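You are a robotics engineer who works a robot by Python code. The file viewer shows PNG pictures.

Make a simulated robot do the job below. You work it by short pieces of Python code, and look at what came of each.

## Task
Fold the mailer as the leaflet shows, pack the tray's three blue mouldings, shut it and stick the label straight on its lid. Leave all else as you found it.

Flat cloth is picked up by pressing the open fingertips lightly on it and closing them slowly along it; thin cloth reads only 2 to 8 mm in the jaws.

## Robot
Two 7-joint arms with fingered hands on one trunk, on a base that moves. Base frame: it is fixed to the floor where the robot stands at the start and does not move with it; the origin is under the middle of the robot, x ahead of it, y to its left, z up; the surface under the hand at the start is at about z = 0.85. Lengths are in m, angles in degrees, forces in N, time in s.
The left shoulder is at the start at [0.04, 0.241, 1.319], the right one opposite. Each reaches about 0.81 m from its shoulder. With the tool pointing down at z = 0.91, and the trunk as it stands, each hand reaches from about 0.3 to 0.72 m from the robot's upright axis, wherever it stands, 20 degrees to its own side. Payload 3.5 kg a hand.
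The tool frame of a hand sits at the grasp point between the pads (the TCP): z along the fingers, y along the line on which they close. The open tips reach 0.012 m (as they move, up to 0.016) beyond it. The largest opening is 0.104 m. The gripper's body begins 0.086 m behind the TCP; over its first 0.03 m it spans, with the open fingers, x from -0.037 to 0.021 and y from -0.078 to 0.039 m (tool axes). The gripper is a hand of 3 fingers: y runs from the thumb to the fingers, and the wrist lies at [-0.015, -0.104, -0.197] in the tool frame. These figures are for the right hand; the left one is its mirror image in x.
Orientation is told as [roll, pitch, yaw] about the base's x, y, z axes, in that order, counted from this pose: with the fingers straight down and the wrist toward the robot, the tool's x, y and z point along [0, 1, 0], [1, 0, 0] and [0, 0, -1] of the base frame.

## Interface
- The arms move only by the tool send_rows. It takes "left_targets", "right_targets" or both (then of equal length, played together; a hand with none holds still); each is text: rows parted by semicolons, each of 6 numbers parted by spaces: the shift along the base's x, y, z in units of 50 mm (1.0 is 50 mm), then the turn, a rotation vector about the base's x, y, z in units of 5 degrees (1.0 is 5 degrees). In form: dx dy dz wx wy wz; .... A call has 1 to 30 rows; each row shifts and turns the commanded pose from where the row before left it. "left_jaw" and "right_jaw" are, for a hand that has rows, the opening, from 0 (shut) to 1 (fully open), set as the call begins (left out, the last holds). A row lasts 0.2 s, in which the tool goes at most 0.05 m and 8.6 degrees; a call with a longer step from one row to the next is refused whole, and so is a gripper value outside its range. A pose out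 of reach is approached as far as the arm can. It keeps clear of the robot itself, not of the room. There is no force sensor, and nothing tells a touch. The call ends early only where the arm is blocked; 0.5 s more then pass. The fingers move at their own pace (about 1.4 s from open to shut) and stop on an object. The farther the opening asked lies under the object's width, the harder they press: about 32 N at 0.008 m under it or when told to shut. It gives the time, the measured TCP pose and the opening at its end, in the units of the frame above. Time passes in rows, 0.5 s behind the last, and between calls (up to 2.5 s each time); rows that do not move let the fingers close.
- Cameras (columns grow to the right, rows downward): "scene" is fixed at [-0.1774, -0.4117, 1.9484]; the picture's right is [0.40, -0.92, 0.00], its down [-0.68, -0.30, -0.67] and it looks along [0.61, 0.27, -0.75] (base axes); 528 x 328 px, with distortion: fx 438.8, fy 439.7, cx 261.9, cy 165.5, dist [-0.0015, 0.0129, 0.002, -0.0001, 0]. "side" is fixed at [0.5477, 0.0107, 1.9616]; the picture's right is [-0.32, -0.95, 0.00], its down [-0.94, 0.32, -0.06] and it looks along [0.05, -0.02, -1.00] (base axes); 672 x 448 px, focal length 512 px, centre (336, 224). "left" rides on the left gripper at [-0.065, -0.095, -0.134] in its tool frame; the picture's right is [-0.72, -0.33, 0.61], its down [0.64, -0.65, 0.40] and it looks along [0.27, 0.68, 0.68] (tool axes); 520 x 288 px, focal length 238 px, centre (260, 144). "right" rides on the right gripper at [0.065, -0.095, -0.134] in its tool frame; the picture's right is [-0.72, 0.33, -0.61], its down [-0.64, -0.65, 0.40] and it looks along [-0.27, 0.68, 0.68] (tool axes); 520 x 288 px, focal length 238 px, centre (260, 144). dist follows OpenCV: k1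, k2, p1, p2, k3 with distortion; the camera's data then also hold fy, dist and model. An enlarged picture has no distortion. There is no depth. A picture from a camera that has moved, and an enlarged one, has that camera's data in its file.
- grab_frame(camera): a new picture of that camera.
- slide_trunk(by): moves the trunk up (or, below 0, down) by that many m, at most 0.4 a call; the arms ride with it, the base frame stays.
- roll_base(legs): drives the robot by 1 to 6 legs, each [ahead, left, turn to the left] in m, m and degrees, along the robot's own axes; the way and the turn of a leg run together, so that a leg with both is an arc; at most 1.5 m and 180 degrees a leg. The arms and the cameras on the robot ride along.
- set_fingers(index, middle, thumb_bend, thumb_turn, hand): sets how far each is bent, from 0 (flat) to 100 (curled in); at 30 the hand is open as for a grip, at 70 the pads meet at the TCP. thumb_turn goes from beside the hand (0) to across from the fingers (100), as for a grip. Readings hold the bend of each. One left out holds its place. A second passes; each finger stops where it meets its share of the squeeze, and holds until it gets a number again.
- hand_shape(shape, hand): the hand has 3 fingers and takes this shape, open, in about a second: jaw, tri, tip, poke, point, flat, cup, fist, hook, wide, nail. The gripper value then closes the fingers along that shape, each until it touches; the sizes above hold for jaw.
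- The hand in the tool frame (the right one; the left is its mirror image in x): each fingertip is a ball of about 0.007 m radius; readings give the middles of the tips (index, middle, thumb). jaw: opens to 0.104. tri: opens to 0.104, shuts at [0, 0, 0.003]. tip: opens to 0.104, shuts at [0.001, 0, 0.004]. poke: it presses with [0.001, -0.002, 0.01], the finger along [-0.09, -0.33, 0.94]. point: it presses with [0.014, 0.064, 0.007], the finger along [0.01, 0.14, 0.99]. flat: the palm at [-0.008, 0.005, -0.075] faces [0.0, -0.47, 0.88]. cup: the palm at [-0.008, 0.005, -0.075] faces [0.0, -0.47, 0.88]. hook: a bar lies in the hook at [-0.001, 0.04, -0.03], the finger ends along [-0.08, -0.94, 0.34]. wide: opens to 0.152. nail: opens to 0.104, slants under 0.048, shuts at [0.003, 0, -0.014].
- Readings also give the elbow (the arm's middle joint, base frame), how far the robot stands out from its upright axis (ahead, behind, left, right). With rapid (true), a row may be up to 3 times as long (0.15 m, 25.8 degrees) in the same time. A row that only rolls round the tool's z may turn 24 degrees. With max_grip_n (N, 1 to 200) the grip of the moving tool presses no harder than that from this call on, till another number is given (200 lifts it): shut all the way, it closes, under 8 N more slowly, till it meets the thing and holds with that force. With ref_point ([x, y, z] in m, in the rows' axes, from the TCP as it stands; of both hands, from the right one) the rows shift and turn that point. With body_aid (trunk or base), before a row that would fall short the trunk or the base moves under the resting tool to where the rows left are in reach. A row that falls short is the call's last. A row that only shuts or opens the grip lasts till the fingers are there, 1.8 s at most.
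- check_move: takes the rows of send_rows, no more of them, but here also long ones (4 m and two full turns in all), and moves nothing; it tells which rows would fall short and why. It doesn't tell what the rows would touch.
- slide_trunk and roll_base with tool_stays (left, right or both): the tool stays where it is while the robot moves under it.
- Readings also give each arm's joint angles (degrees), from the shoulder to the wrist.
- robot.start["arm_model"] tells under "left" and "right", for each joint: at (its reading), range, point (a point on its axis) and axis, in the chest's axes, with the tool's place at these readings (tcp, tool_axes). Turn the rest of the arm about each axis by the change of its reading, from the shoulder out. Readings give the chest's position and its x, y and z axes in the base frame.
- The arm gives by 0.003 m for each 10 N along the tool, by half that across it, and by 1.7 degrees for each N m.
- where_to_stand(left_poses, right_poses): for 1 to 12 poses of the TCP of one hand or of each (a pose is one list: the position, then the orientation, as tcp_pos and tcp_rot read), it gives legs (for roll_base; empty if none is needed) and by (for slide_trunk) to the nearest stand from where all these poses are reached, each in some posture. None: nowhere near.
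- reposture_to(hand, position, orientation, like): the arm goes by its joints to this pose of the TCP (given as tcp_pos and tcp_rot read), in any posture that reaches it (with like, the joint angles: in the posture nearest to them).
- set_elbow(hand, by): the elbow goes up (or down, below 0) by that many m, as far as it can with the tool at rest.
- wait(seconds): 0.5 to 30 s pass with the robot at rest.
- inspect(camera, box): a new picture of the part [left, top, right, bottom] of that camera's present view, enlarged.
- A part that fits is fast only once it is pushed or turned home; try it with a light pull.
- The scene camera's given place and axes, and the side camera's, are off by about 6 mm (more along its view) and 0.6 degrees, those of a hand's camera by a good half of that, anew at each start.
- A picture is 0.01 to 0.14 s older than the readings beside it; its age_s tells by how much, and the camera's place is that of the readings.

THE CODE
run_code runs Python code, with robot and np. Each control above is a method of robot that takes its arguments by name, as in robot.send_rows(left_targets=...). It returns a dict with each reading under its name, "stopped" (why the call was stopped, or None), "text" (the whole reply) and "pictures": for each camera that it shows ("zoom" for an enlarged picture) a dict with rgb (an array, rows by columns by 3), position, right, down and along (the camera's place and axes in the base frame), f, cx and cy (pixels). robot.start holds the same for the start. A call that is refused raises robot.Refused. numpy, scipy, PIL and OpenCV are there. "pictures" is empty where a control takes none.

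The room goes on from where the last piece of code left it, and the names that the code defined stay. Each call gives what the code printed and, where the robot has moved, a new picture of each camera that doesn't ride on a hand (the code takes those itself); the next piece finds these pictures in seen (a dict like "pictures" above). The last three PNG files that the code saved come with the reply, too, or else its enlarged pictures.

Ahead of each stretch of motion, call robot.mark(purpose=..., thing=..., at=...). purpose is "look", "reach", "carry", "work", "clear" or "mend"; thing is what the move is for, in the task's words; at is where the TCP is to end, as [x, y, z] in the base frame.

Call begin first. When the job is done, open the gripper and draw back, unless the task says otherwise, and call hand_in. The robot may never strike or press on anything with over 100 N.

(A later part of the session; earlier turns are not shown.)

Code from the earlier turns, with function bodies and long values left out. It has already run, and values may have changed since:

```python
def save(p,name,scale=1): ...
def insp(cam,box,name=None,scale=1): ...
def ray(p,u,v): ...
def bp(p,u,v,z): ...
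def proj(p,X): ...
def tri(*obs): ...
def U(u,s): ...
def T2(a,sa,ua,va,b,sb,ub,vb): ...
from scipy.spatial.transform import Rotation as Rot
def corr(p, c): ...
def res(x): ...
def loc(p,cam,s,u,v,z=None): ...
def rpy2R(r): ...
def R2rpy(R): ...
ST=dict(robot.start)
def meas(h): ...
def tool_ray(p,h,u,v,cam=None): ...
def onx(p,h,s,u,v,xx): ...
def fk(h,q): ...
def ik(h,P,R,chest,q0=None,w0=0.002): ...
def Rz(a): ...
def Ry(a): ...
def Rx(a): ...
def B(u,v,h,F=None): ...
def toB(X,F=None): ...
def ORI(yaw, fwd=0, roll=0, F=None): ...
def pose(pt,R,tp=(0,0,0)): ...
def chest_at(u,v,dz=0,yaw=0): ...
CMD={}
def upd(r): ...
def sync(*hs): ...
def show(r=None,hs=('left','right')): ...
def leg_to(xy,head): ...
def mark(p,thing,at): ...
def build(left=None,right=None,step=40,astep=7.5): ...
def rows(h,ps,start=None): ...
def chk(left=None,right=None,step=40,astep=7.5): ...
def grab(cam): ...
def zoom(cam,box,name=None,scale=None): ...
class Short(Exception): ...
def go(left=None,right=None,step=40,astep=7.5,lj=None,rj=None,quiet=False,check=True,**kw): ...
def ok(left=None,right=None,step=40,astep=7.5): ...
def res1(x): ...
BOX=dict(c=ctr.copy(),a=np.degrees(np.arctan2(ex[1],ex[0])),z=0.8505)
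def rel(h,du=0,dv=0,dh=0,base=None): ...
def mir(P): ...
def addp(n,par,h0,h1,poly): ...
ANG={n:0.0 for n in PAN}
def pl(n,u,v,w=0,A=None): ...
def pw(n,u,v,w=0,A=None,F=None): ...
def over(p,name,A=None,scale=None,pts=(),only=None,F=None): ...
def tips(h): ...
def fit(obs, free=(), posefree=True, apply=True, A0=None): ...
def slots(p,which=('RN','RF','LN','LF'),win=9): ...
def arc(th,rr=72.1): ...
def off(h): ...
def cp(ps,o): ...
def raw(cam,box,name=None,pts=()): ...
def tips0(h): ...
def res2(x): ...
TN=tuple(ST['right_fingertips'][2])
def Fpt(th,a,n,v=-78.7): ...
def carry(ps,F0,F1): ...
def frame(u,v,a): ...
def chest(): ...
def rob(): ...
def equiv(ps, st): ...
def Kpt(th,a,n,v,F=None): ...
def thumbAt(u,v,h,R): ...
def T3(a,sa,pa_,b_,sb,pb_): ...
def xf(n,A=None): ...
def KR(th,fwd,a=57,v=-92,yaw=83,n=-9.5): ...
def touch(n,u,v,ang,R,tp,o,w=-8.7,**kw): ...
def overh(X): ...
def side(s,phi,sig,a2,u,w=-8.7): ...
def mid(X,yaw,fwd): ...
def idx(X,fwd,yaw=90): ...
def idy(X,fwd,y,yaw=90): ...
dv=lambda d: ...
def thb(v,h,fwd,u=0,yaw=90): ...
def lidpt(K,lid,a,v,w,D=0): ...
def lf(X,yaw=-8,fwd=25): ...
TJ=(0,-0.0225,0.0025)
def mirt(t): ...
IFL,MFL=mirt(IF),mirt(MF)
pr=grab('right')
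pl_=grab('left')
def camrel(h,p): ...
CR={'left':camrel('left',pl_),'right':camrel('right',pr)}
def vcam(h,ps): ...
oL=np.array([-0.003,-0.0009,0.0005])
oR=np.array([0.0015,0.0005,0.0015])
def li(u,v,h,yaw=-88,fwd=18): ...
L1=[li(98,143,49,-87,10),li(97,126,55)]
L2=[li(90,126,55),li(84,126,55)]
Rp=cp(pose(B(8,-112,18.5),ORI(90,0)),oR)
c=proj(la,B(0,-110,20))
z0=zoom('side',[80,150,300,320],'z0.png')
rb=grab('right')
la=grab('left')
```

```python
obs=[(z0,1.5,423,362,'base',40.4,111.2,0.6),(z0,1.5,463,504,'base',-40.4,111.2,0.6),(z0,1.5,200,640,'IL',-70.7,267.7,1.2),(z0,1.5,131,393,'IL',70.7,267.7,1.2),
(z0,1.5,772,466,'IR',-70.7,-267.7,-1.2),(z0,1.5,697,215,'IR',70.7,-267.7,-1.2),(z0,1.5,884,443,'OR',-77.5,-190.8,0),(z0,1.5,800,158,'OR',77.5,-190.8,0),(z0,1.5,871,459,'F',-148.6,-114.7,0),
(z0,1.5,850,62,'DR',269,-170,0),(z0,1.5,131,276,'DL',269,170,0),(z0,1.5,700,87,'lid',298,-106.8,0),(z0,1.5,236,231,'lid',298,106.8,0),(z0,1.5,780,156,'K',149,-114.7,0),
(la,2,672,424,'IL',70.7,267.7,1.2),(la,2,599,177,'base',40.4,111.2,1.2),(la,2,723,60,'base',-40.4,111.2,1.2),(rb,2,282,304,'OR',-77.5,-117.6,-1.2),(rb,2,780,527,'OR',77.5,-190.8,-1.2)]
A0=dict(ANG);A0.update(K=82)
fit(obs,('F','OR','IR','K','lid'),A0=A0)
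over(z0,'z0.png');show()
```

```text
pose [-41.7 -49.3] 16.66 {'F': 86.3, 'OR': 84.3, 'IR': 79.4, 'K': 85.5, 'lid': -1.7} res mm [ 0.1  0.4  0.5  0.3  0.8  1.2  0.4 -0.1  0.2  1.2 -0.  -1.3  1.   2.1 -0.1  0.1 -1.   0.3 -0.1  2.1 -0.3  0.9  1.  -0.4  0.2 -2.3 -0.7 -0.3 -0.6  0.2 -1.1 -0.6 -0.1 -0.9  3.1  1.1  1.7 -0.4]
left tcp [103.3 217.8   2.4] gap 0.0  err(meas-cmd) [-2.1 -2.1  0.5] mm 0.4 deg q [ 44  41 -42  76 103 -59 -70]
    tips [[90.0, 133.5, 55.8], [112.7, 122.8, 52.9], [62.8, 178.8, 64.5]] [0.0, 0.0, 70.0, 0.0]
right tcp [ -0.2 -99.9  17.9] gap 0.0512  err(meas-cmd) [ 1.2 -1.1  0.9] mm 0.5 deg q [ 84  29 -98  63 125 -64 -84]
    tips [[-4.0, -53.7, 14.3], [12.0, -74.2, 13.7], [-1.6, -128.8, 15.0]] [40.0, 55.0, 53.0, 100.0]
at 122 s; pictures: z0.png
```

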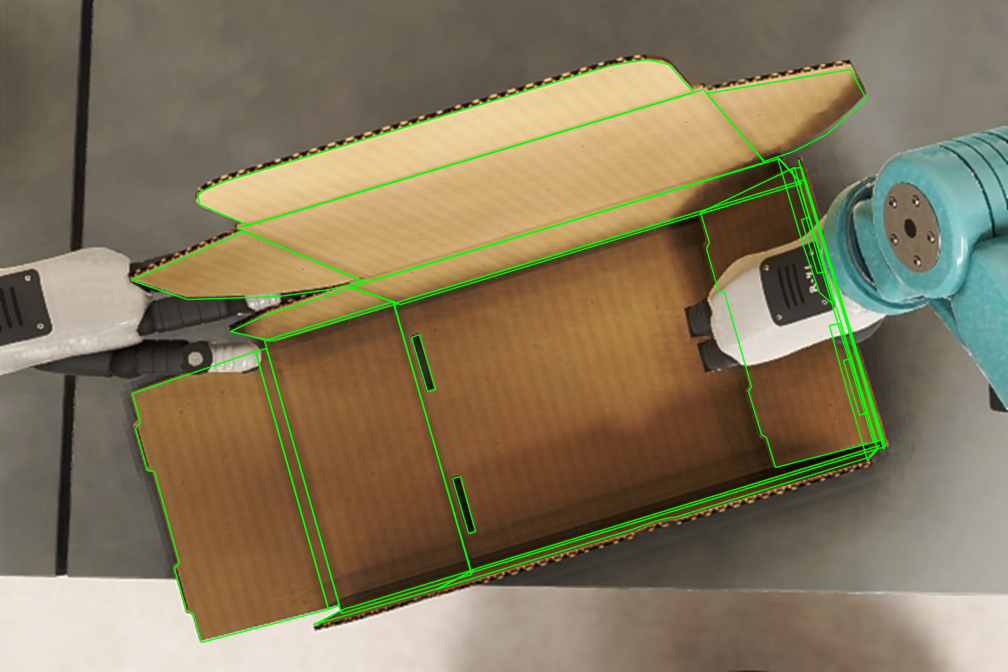

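```python
def rp(u,v,h,fwd=0,roll=0,yaw=90): return cp(pose(B(u,v,h),ORI(yaw,fwd,roll)),oR)
mark('mend','mailer right inner flap',B(6,-114.4,18.5))
go(right=[rp(2,-97,20),rp(2,-97,24,2),rp(3,-97,48,10),rp(4,-100,72,18)],rj=1.0,step=26,astep=8.5)
go(right=[rp(4,-102,73,18),rp(4,-104,72,18),thb(-127,62,18,4),thb(-127,54,15,5),thb(-127,42,9,5),thb(-127,30,3,6)],rj=0.41)
e=off('right')*1000;print(e)
if e[2]<6:
    go(right=[rp(6,-108,26,2),rp(6,-112,21,1),rp(6,-114.4,18.5),None,None],rj=0)
la=grab('left');c=proj(la,B(0,-110,20));print(c)
lz=zoom('left',[c[0]-45,max(0,c[1]-25),c[0]+45,max(0,c[1]-25)+55],'lz.png')
rb=grab('right');save(rb,'r.png',2)
z0=zoom('side',[80,150,300,320],'z0.png')
```

```text
right tcp [   5.9 -102.4   73.6] gap 0.0969  err(meas-cmd) [ 3.4 -1.9  3.1] mm 0.2 deg q [ 81  29 -88  50 140 -79 -98]
    tips [[-0.4, -46.7, 88.4], [16.9, -44.1, 89.9], [5.8, -159.1, 53.5]] [30.0, 29.0, 35.0, 98.0]
right tcp [   5.7 -105.8   33.6] gap 0.0494  err(meas-cmd) [ 1.2 -0.6  1.4] mm 0.5 deg q [ 83  28 -94  57 128 -71 -91]
    tips [[-0.8, -76.8, 31.1], [17.0, -72.5, 32.4], [6.1, -135.8, 30.0]] [53.0, 50.0, 52.0, 100.0]
[ 1.16958792 -0.64199679  1.42586715]
right tcp [   5.  -113.6   20. ] gap 0.0171  err(meas-cmd) [0.5 1.3 3. ] mm 0.5 deg q [ 83  27 -96  57 125 -69 -90]
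    tips [[-0.7, -102.5, 17.6], [16.5, -100.7, 17.9], [4.4, -121.6, 19.6]] [69.0, 67.0, 65.0, 100.0]
[276.09514184  30.49837779]
at 127 s; pictures: scene, side, lz.png, r.png, z0.png
```

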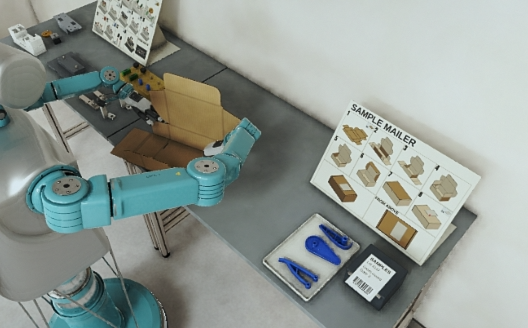

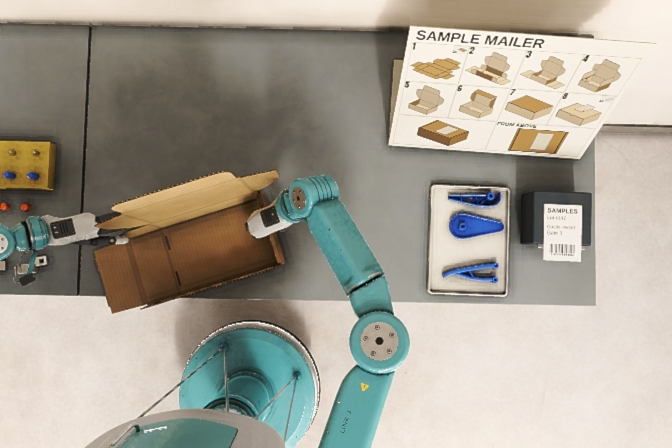

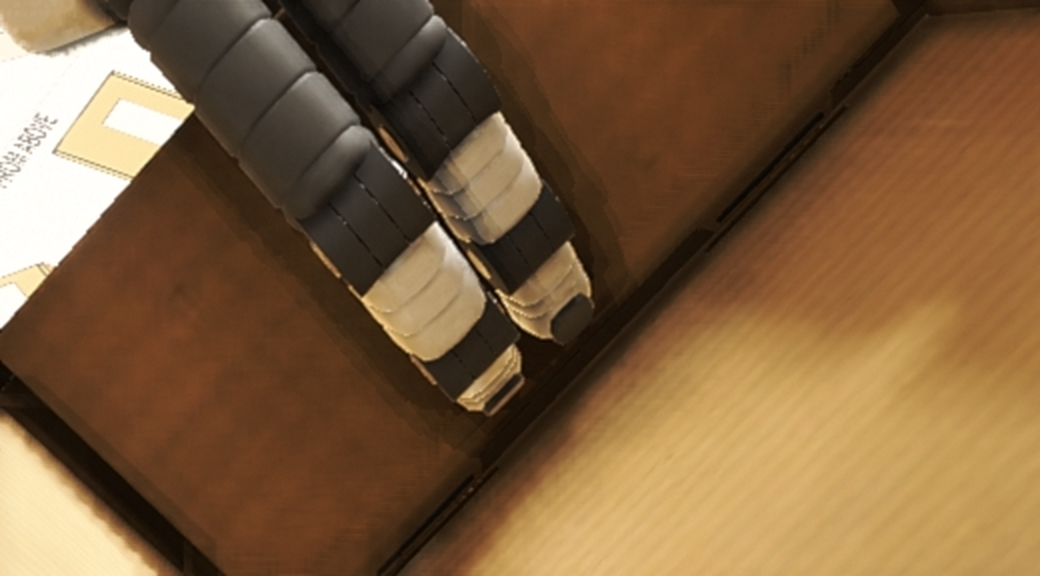

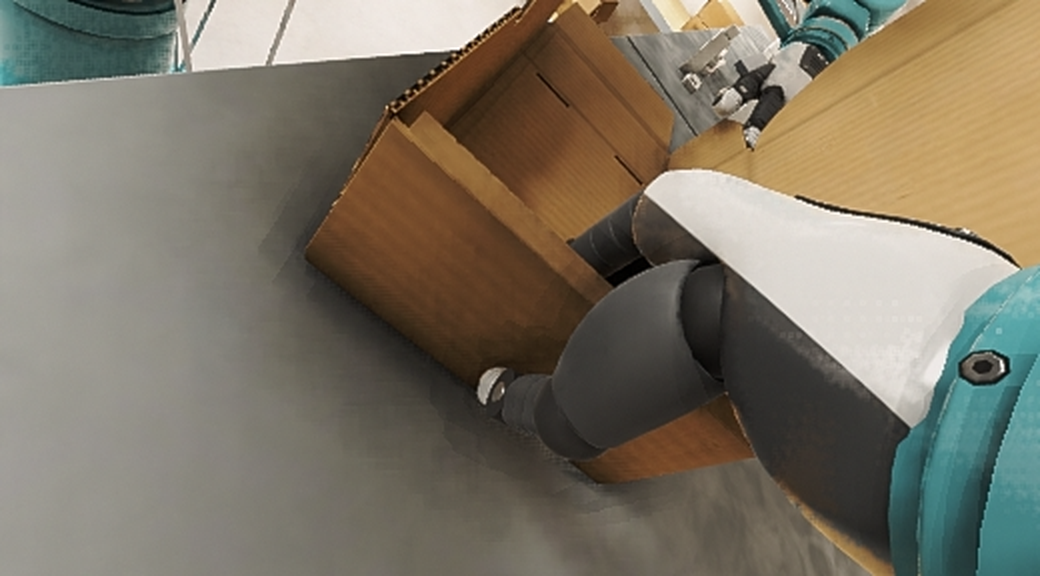

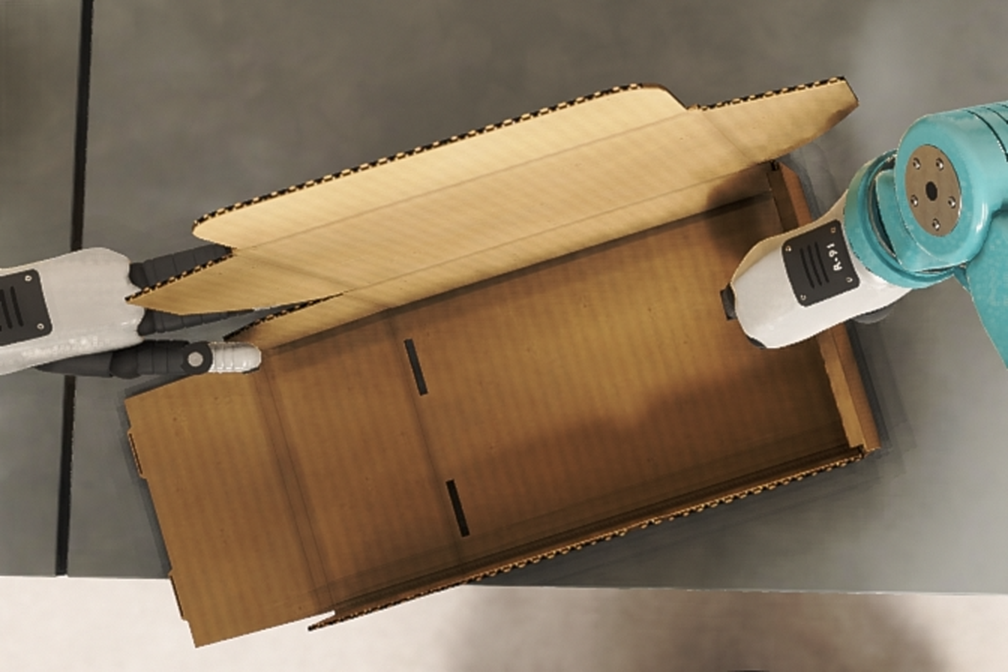

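```python
c=proj(la,B(-40,-106,4));t1=zoom('left',[c[0]-20,max(0,c[1]-11),c[0]+20,max(0,c[1]-11)+22],'t1.png')
c=proj(la,B(40,-106,4));t2=zoom('left',[c[0]-20,max(0,c[1]-11),c[0]+20,max(0,c[1]-11)+22],'t2.png')
t3=zoom('right',[175,40,255,85],'t3.png')
```

```text
at 127 s; pictures: t1.png, t2.png, t3.png
```

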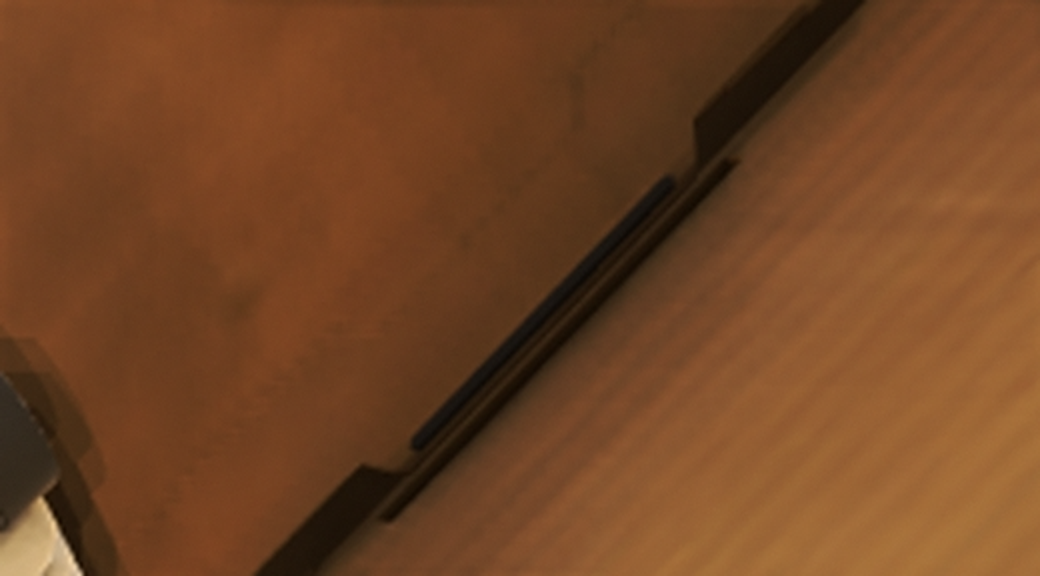

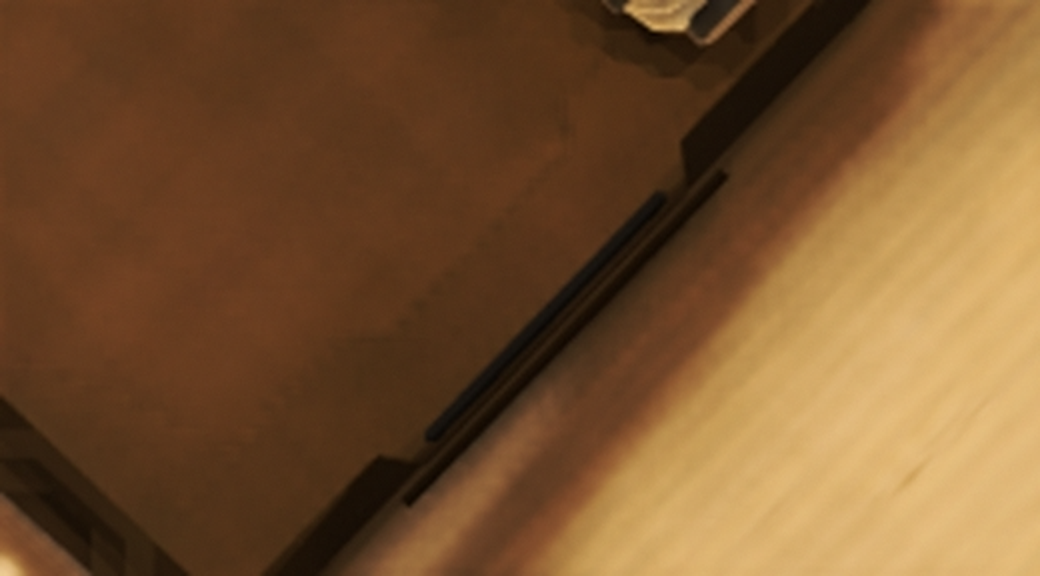

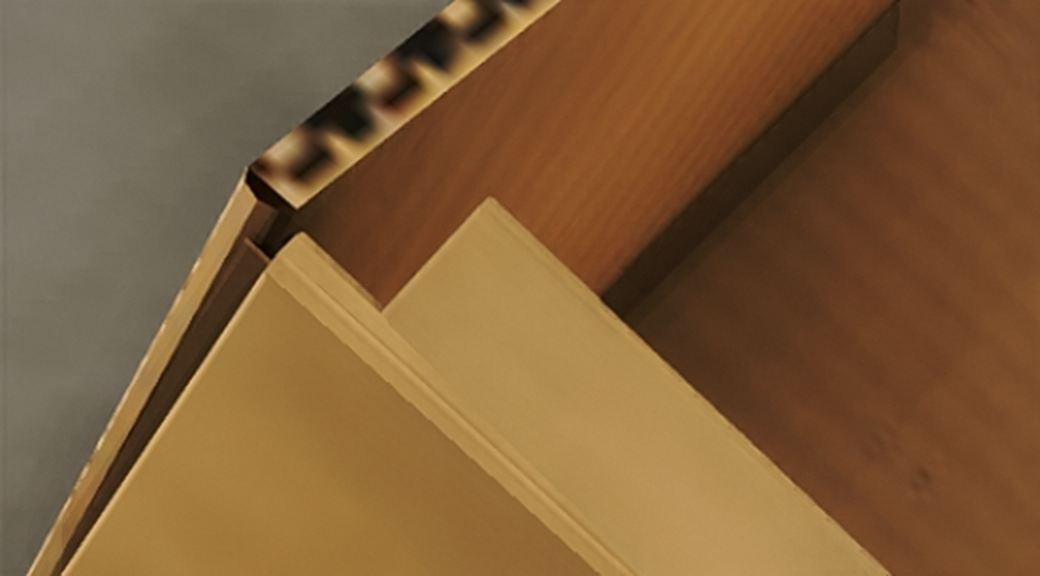

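```python
obs=[(z0,1.5,416,367,'base',40.4,111.2,0.6),(z0,1.5,458,508,'base',-40.4,111.2,0.6),(z0,1.5,196,647,'IL',-70.7,267.7,1.2),(z0,1.5,124,400,'IL',70.7,267.7,1.2),
(z0,1.5,865,455,'F',-148.6,-114.7,0),(z0,1.5,843,79,'DR',269,-170,0),(z0,1.5,127,300,'DL',269,170,0),(z0,1.5,692,108,'lid',298,-106.8,0),(z0,1.5,234,251,'lid',298,106.8,0),(z0,1.5,774,163,'K',149,-114.7,0),
(rb,2,304,255,'OR',-77.5,-117.6,-1.2),(rb,2,598,483,'OR',77.5,-117.6,-1.2),(rb,2,396,120,'OR',-77.5,-190.8,-1.2)]
fit(obs,('F','OR','K','lid'))
show()
P0=CMD['right'][0].copy();R0_=CMD['right'][1].copy()
ax=Rz(BOX['a'])
def rolled(rho,dh=0,fw=-4):
    return (P0+np.array([0,0,dh/1000]),Rot.from_rotvec(ax@np.array([0,-np.radians(rho),0])).as_matrix()@Rot.from_rotvec(ax@np.array([np.radians(fw),0,0])).as_matrix()@R0_)
p_=rolled(30);print(np.round(toB(p_[0]+p_[1]@np.array([-.015,-.104,-.197]))),np.round(toB(p_[0]+p_[1]@np.array([0,0,-.075]))),ok(right=[rolled(38)])[:1])
```

```text
pose [-43.5 -46. ] 17.06 {'F': 88.6, 'OR': 90.0, 'K': 87.8, 'lid': -2.0} res mm [ 0.5  0.3  0.3  0.7  0.6  1.   0.9 -0.1 -1.8  0.5  0.8  1.7 -0.5 -0.2  2.5 -0.9 -0.8 -0.8 -1.  -0.   0.9 -0.1  2.2  0.2  0.1  0.1]
left tcp [105.4 213.2   2.5] gap 0.0  err(meas-cmd) [-2.4 -2.2  0.6] mm 0.4 deg q [ 44  41 -42  76 103 -59 -70]
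    tips [[91.6, 129.0, 55.9], [114.1, 118.2, 53.0], [64.6, 174.5, 64.6]] [0.0, 0.0, 70.0, 0.0]
right tcp [   5.  -117.4   20. ] gap 0.0171  err(meas-cmd) [0.5 1.3 3. ] mm 0.5 deg q [ 83  27 -96  57 125 -69 -90]
    tips [[-0.6, -106.2, 17.6], [16.6, -104.6, 17.9], [4.3, -125.4, 19.6]] [69.0, 67.0, 65.0, 100.0]
[ -85. -209.  201.] [ -33. -113.   82.] ['every row is in reach']
at 127 s; pictures: scene, side
```

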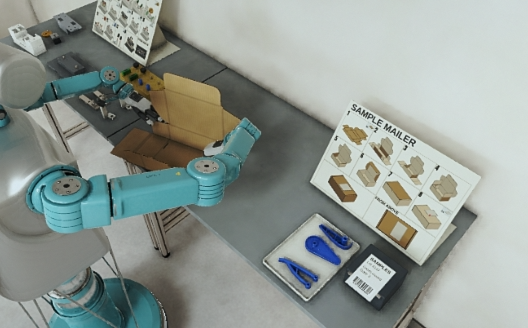

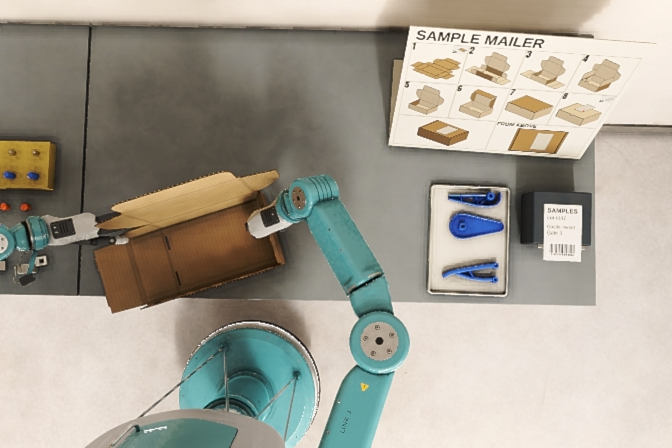

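```python
def errv(h):
    P,R=meas(h);return np.round((P-CMD[h][0])@Rz(BOX['a'])*1000,1),np.round(np.degrees(Rot.from_matrix(R@CMD[h][1].T).as_rotvec())@Rz(BOX['a']),1)
mark('work','mailer right wall, tabs into slots',P0)
go(right=[rolled(23,1)],max_grip_n=10,astep=8);print(errv('right'))
la=grab('left');c=proj(la,B(40,-106,4));t2=zoom('left',[c[0]-20,max(0,c[1]-11),c[0]+20,max(0,c[1]-11)+22],'t2.png')
rb=grab('right');save(rb,'r.png',2)
c=proj(la,B(0,-110,20));lz=zoom('left',[c[0]-45,0,c[0]+45,55],'lz.png')
```

```text
right tcp [   6.1 -116.9   20.6] gap 0.0123  err(meas-cmd) [1.6 1.8 2.6] mm 0.4 deg q [ 83  43 -99  86 111 -40 -87]
    tips [[2.0, -105.9, 15.2], [17.0, -104.4, 22.3], [6.9, -126.4, 19.0]] [69.0, 68.0, 66.0, 100.0]
(array([1.6, 1.8, 2.6]), array([0.3, 0.3, 0.1]))
at 128 s; pictures: scene, side, t2.png, r.png, lz.png
```

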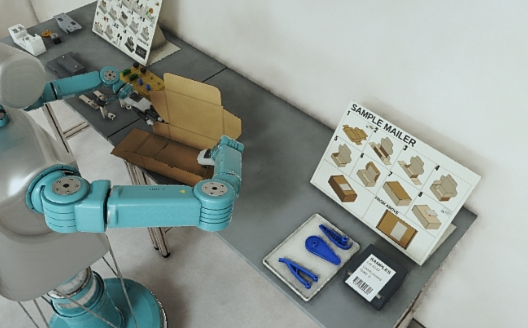

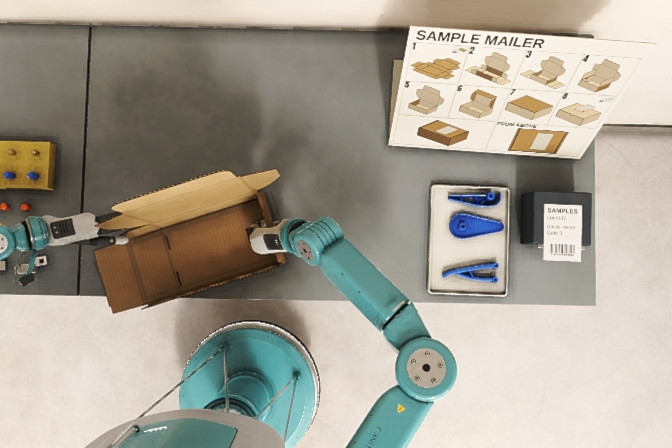

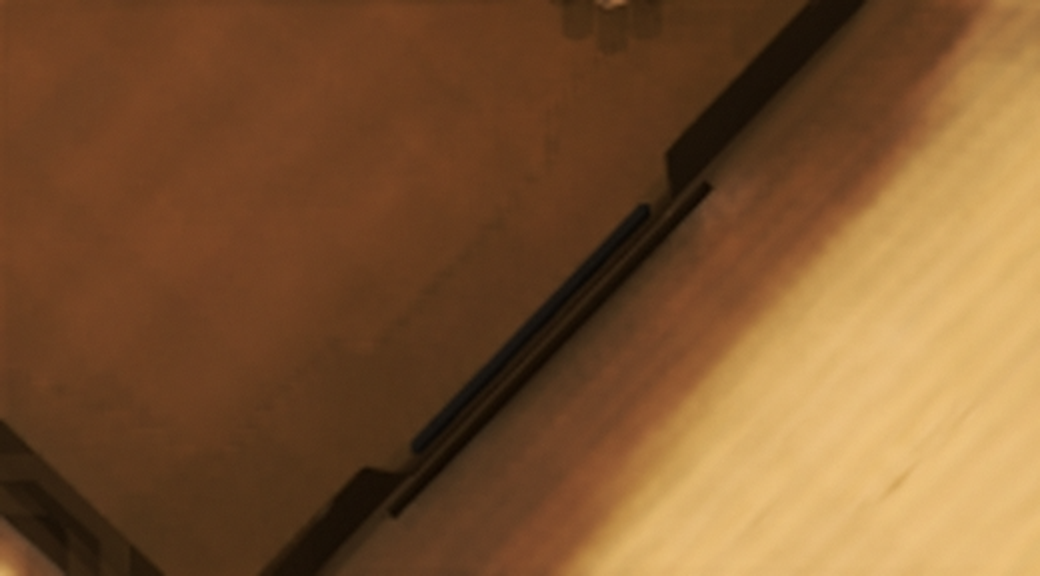

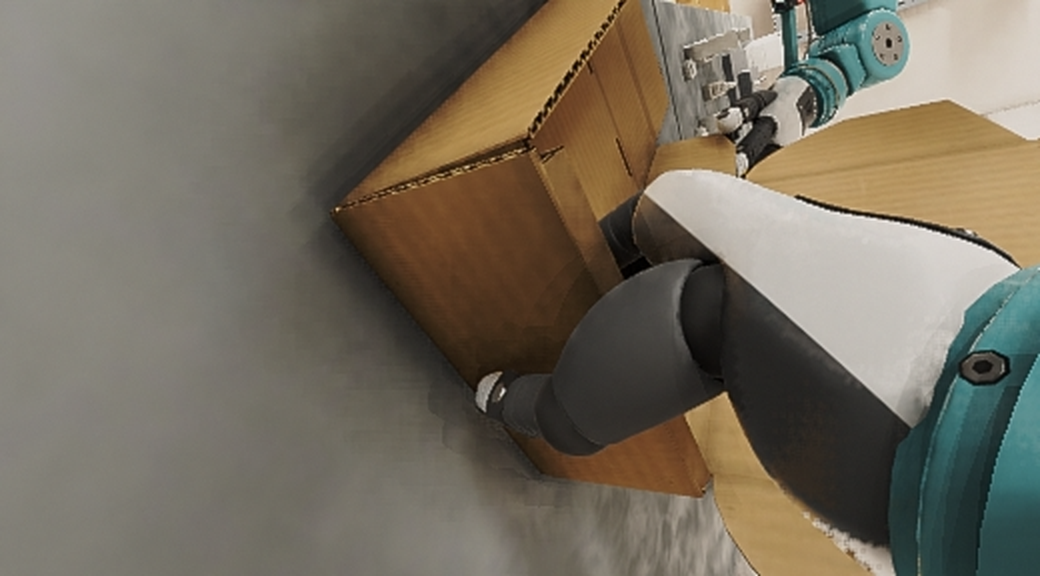

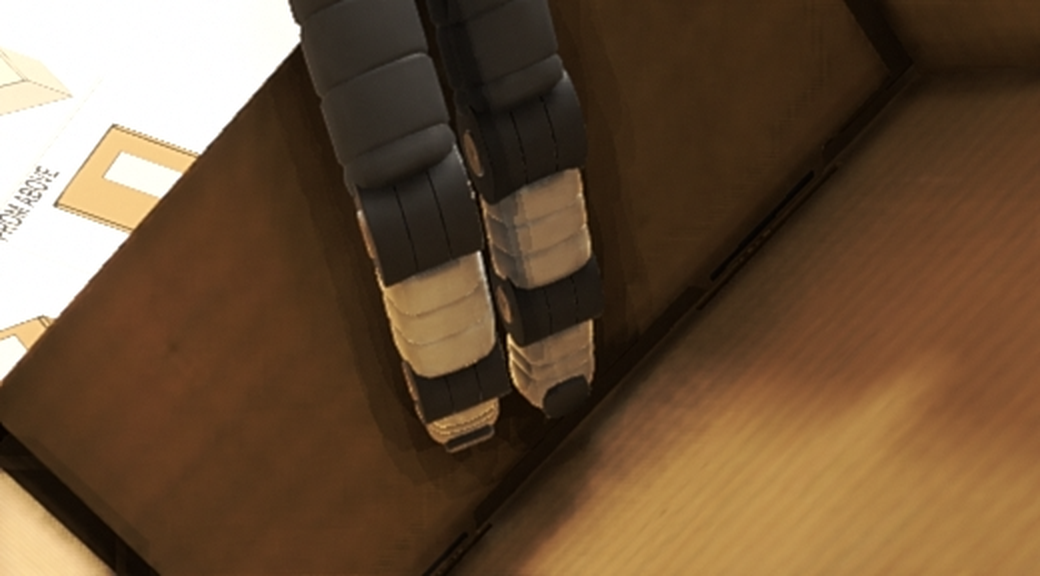

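```python
for rho in (29,33,37,41):
    go(right=[rolled(rho,1)],quiet=True);e,w_=errv('right');print(rho,e,w_)
    if e[2]>4.5 or abs(w_[1])>1.0: break
show(None,['right'])
def look_tabs():
    global la,rb,t2,t3
    la=grab('left');c=proj(la,B(40,-106,4));t2=zoom('left',[c[0]-20,max(0,c[1]-11),c[0]+20,max(0,c[1]-11)+22],'t2.png')
    rb=grab('right');save(rb,'r.png',2)
    c=proj(rb,B(-68,-114,75));t3=zoom('right',[c[0]-45,c[1]-20,c[0]+45,c[1]+30],'t3.png')
look_tabs()
```

```text
29 [1.4 2.1 2.5] [0.3 0.5 0. ]
33 [1.7 1.6 2.3] [0.4 0.5 0. ]
37 [1.6 1.5 2.1] [0.2 0.4 0.2]
41 [2.1 1.1 4. ] [0.2 0.6 0.4]
right tcp [   6.6 -117.6   22. ] gap 0.0087  err(meas-cmd) [2.1 1.1 4. ] mm 0.7 deg q [  78   51 -100   98  102  -20  -91]
    tips [[4.1, -108.8, 15.3], [16.0, -107.7, 27.2], [7.9, -127.2, 21.7]] [69.0, 69.0, 67.0, 100.0]
at 131 s; pictures: scene, side, t2.png, r.png, t3.png
```

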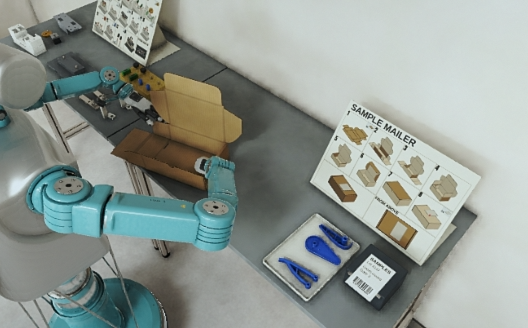

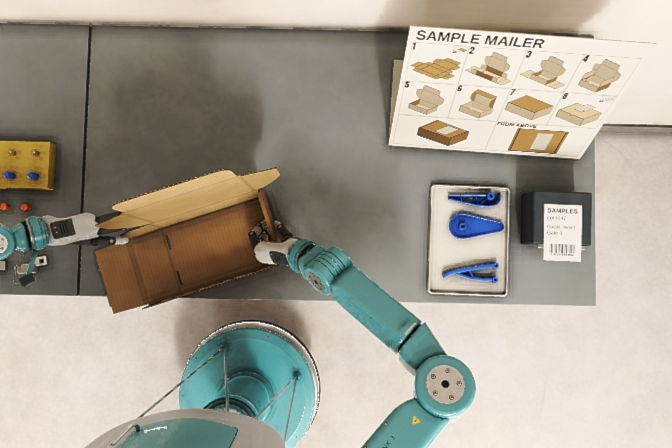

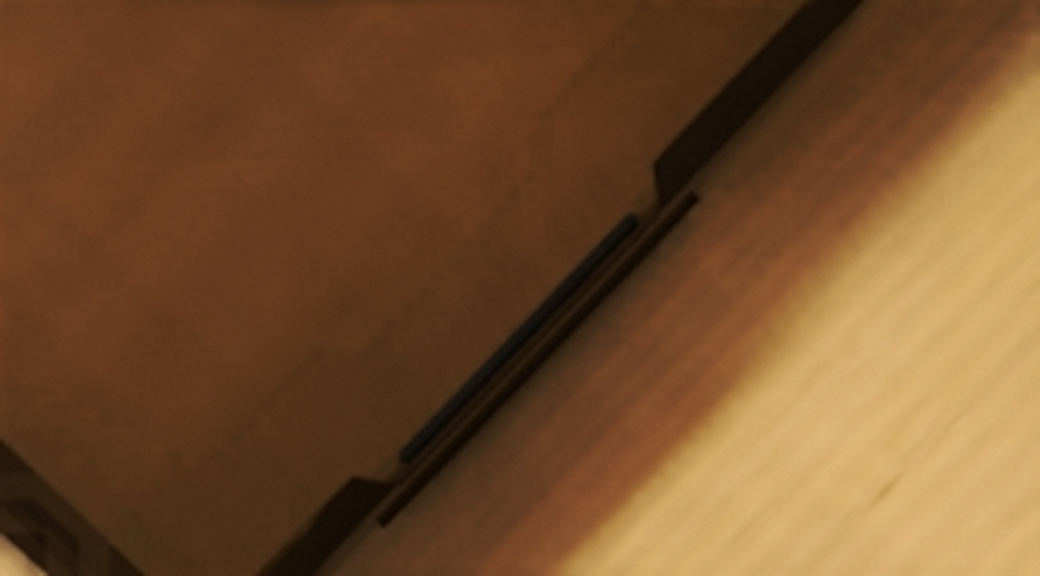

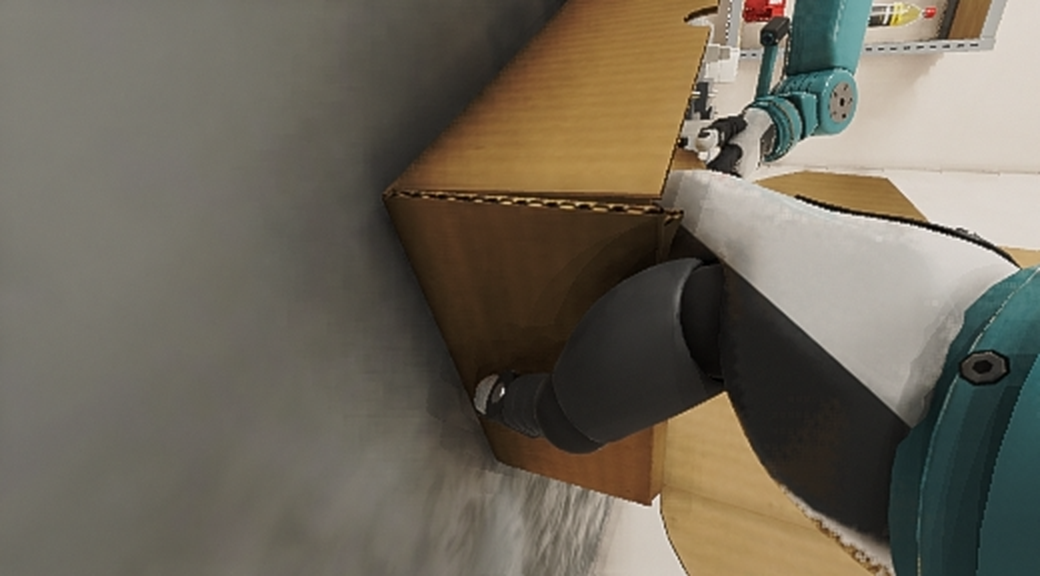

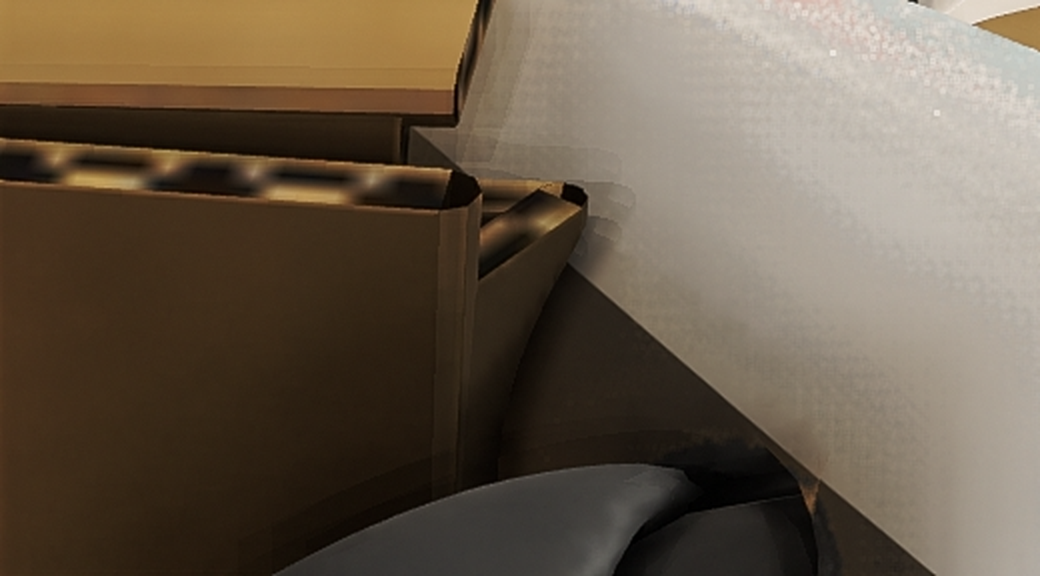

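```python
for rho,dh in ((42,-3),(43,-6)):
    go(right=[rolled(rho,dh)],quiet=True);e,w_=errv('right');print(rho,e,w_)
show(None,['right']);look_tabs()
```

```text
42 [2.  1.1 6.3] [ 0.3  0.6 -0.2]
43 [2.2 0.9 8.9] [ 0.4  0.9 -0.1]
right tcp [   6.7 -117.8   19.9] gap 0.0088  err(meas-cmd) [2.2 0.9 8.9] mm 1.0 deg q [ 77  51 -99  98 101 -18 -92]
    tips [[4.5, -109.0, 13.2], [16.0, -108.0, 25.4], [8.0, -127.6, 18.3]] [70.0, 69.0, 67.0, 100.0]
at 132 s; pictures: scene, side, t2.png, r.png, t3.png
```

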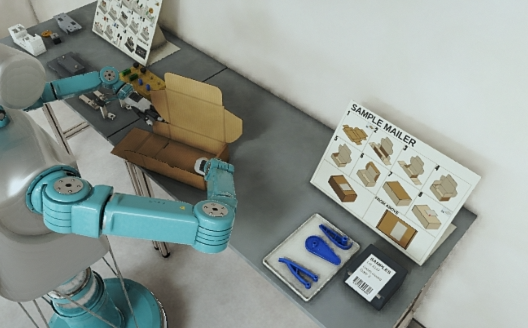

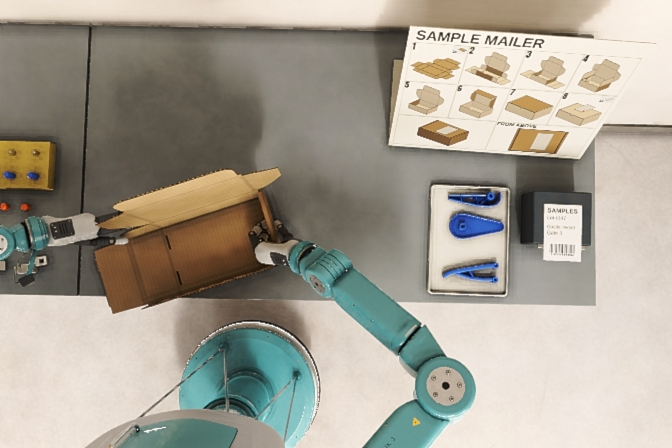

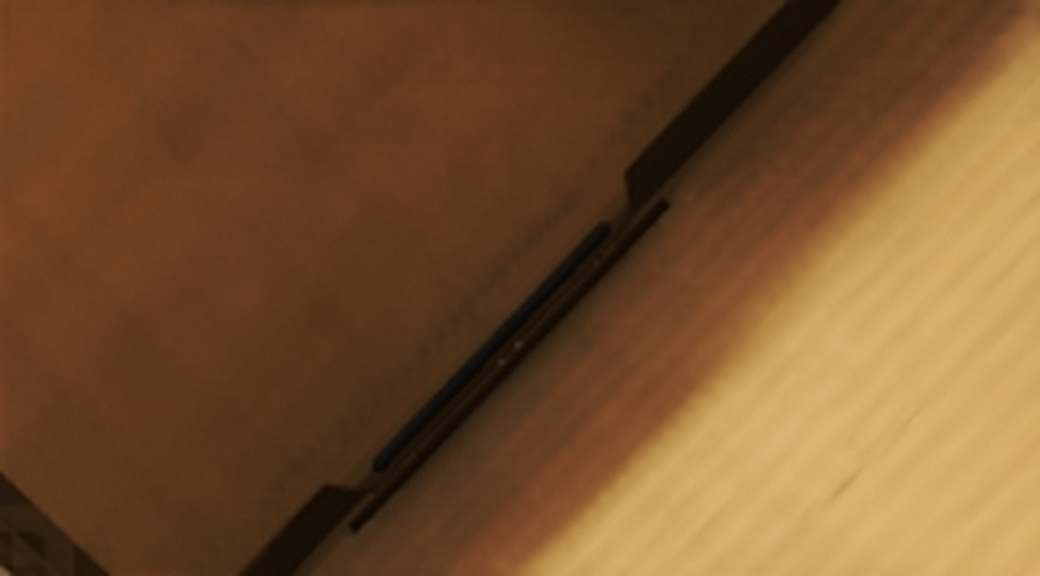

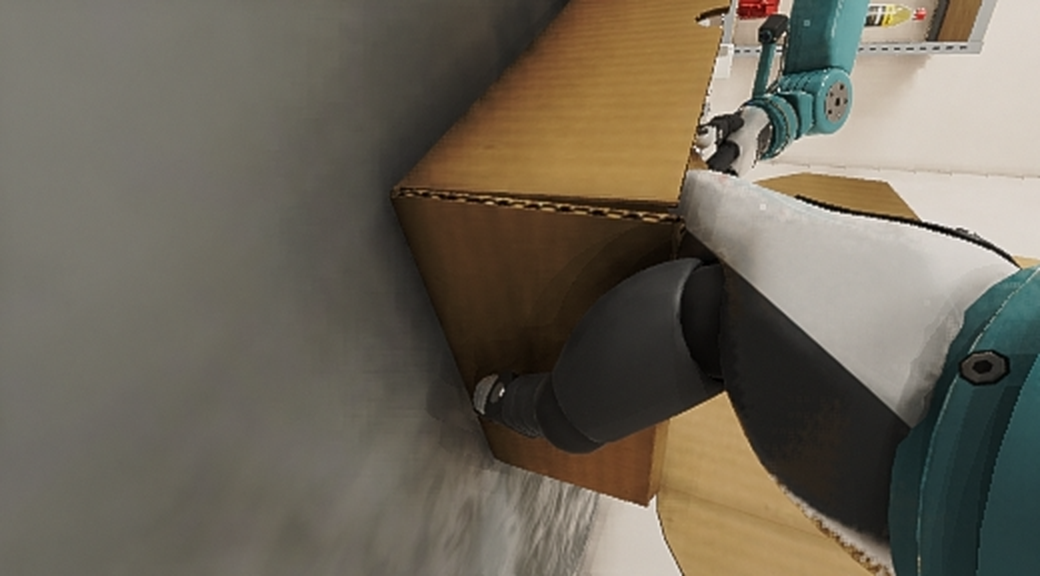

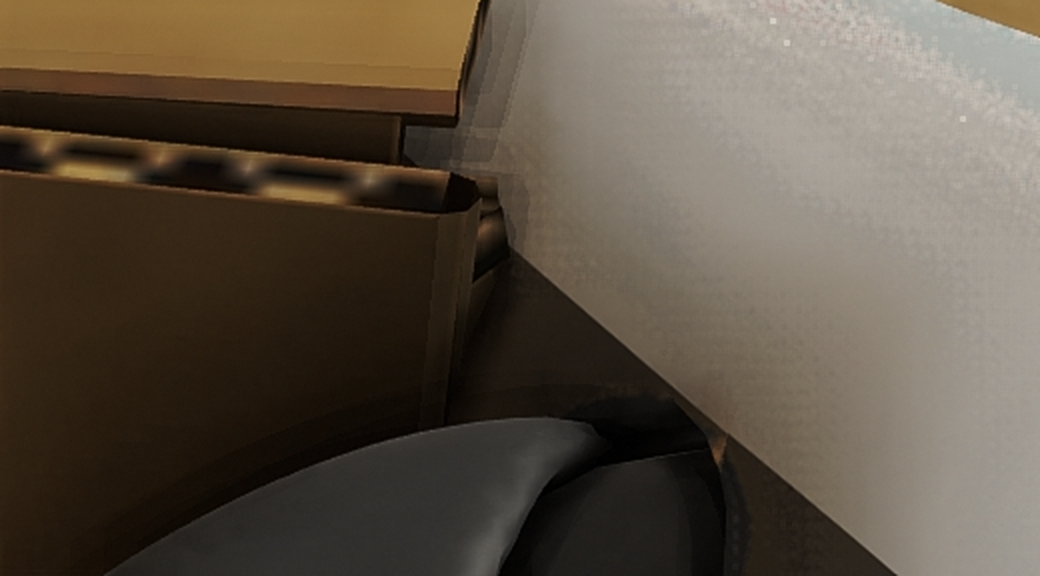

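```python
z1=zoom('side',[240,210,315,280],'z1.png')
z2=zoom('scene',[180,140,240,200],'z2.png')
z3=zoom('left',[240,0,320,45],'z3.png')
print(ST['text'][:0]); print({k:v for k,v in ST.items() if k.startswith('right') and 'pic' not in k})
```

```text
{'right_tcp_pos': [0.6403, 0.1202, 0.8704], 'right_tcp_rot': [-42.2, 2.3, 85.7], 'right_finger_gap': 0.0088, 'right_shape': 'jaw', 'right_bend': [70.0, 69.0, 67.0, 100.0], 'right_fingertips': [[0.0063, 0.0089, 0.0029], [-0.0105, 0.01, 0.0015], [0.0, -0.0097, 0.0027]], 'right_joint angles': [77.0, 50.9, -99.2, 97.9, 101.0, -18.5, -91.5], 'right_elbow': [0.2815, -0.0843, 1.1414], 'right hand out of reach, approached as far as the arm can': 'row 8 (row 8: joint 4 at its end (1 is at the shoulder); short by 0.004 m and 1.0 degrees)', "right joints allow a turn about the tool's z of": [260.0, -210.0]}
at 132 s; pictures: z1.png, z2.png, z3.png
```

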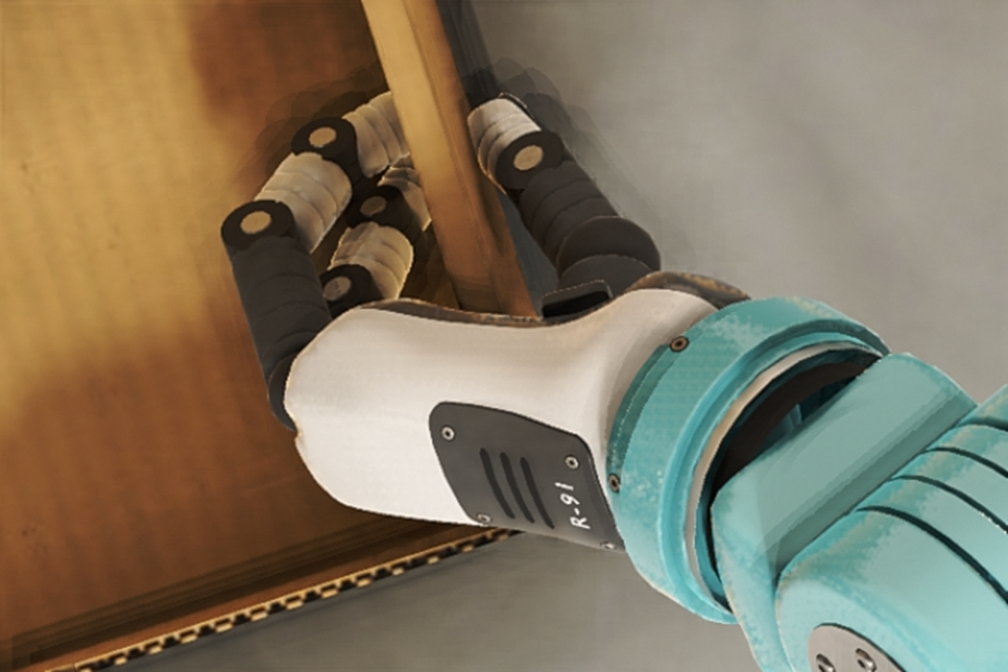

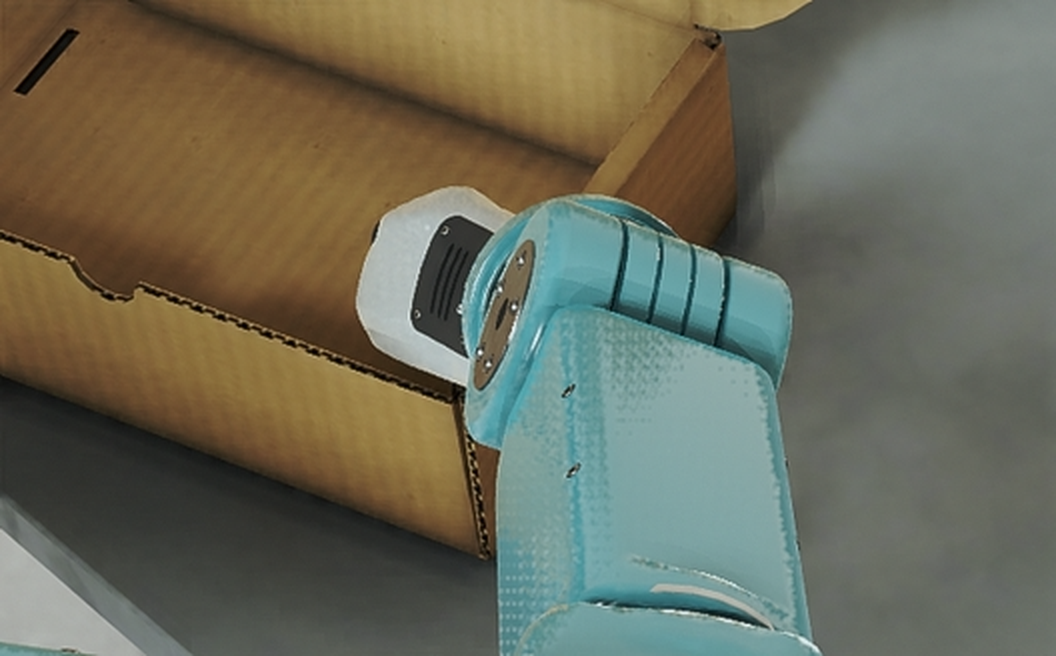

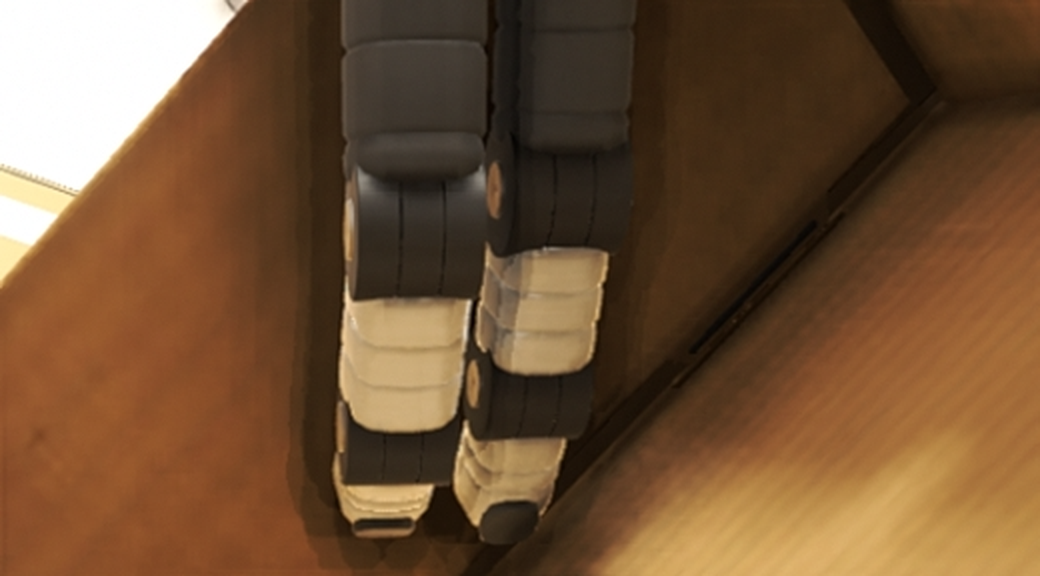

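```python
go(right=[None,None],rj=0.085,check=False);print(errv('right'))
look_tabs()
```

```text
right tcp [   5.7 -119.    19.5] gap 0.0081  err(meas-cmd) [ 1.3 -0.3  8.5] mm 1.1 deg q [ 77  51 -99  98 101 -19 -91]
    tips [[4.1, -108.8, 11.8], [15.1, -109.2, 25.0], [8.2, -130.7, 18.7]] [68.0, 69.0, 67.0, 100.0]
(array([ 1.3, -0.3,  8.5]), array([ 0.3,  1.1, -0.2]))
at 132 s; pictures: scene, side, t2.png, r.png, t3.png
```

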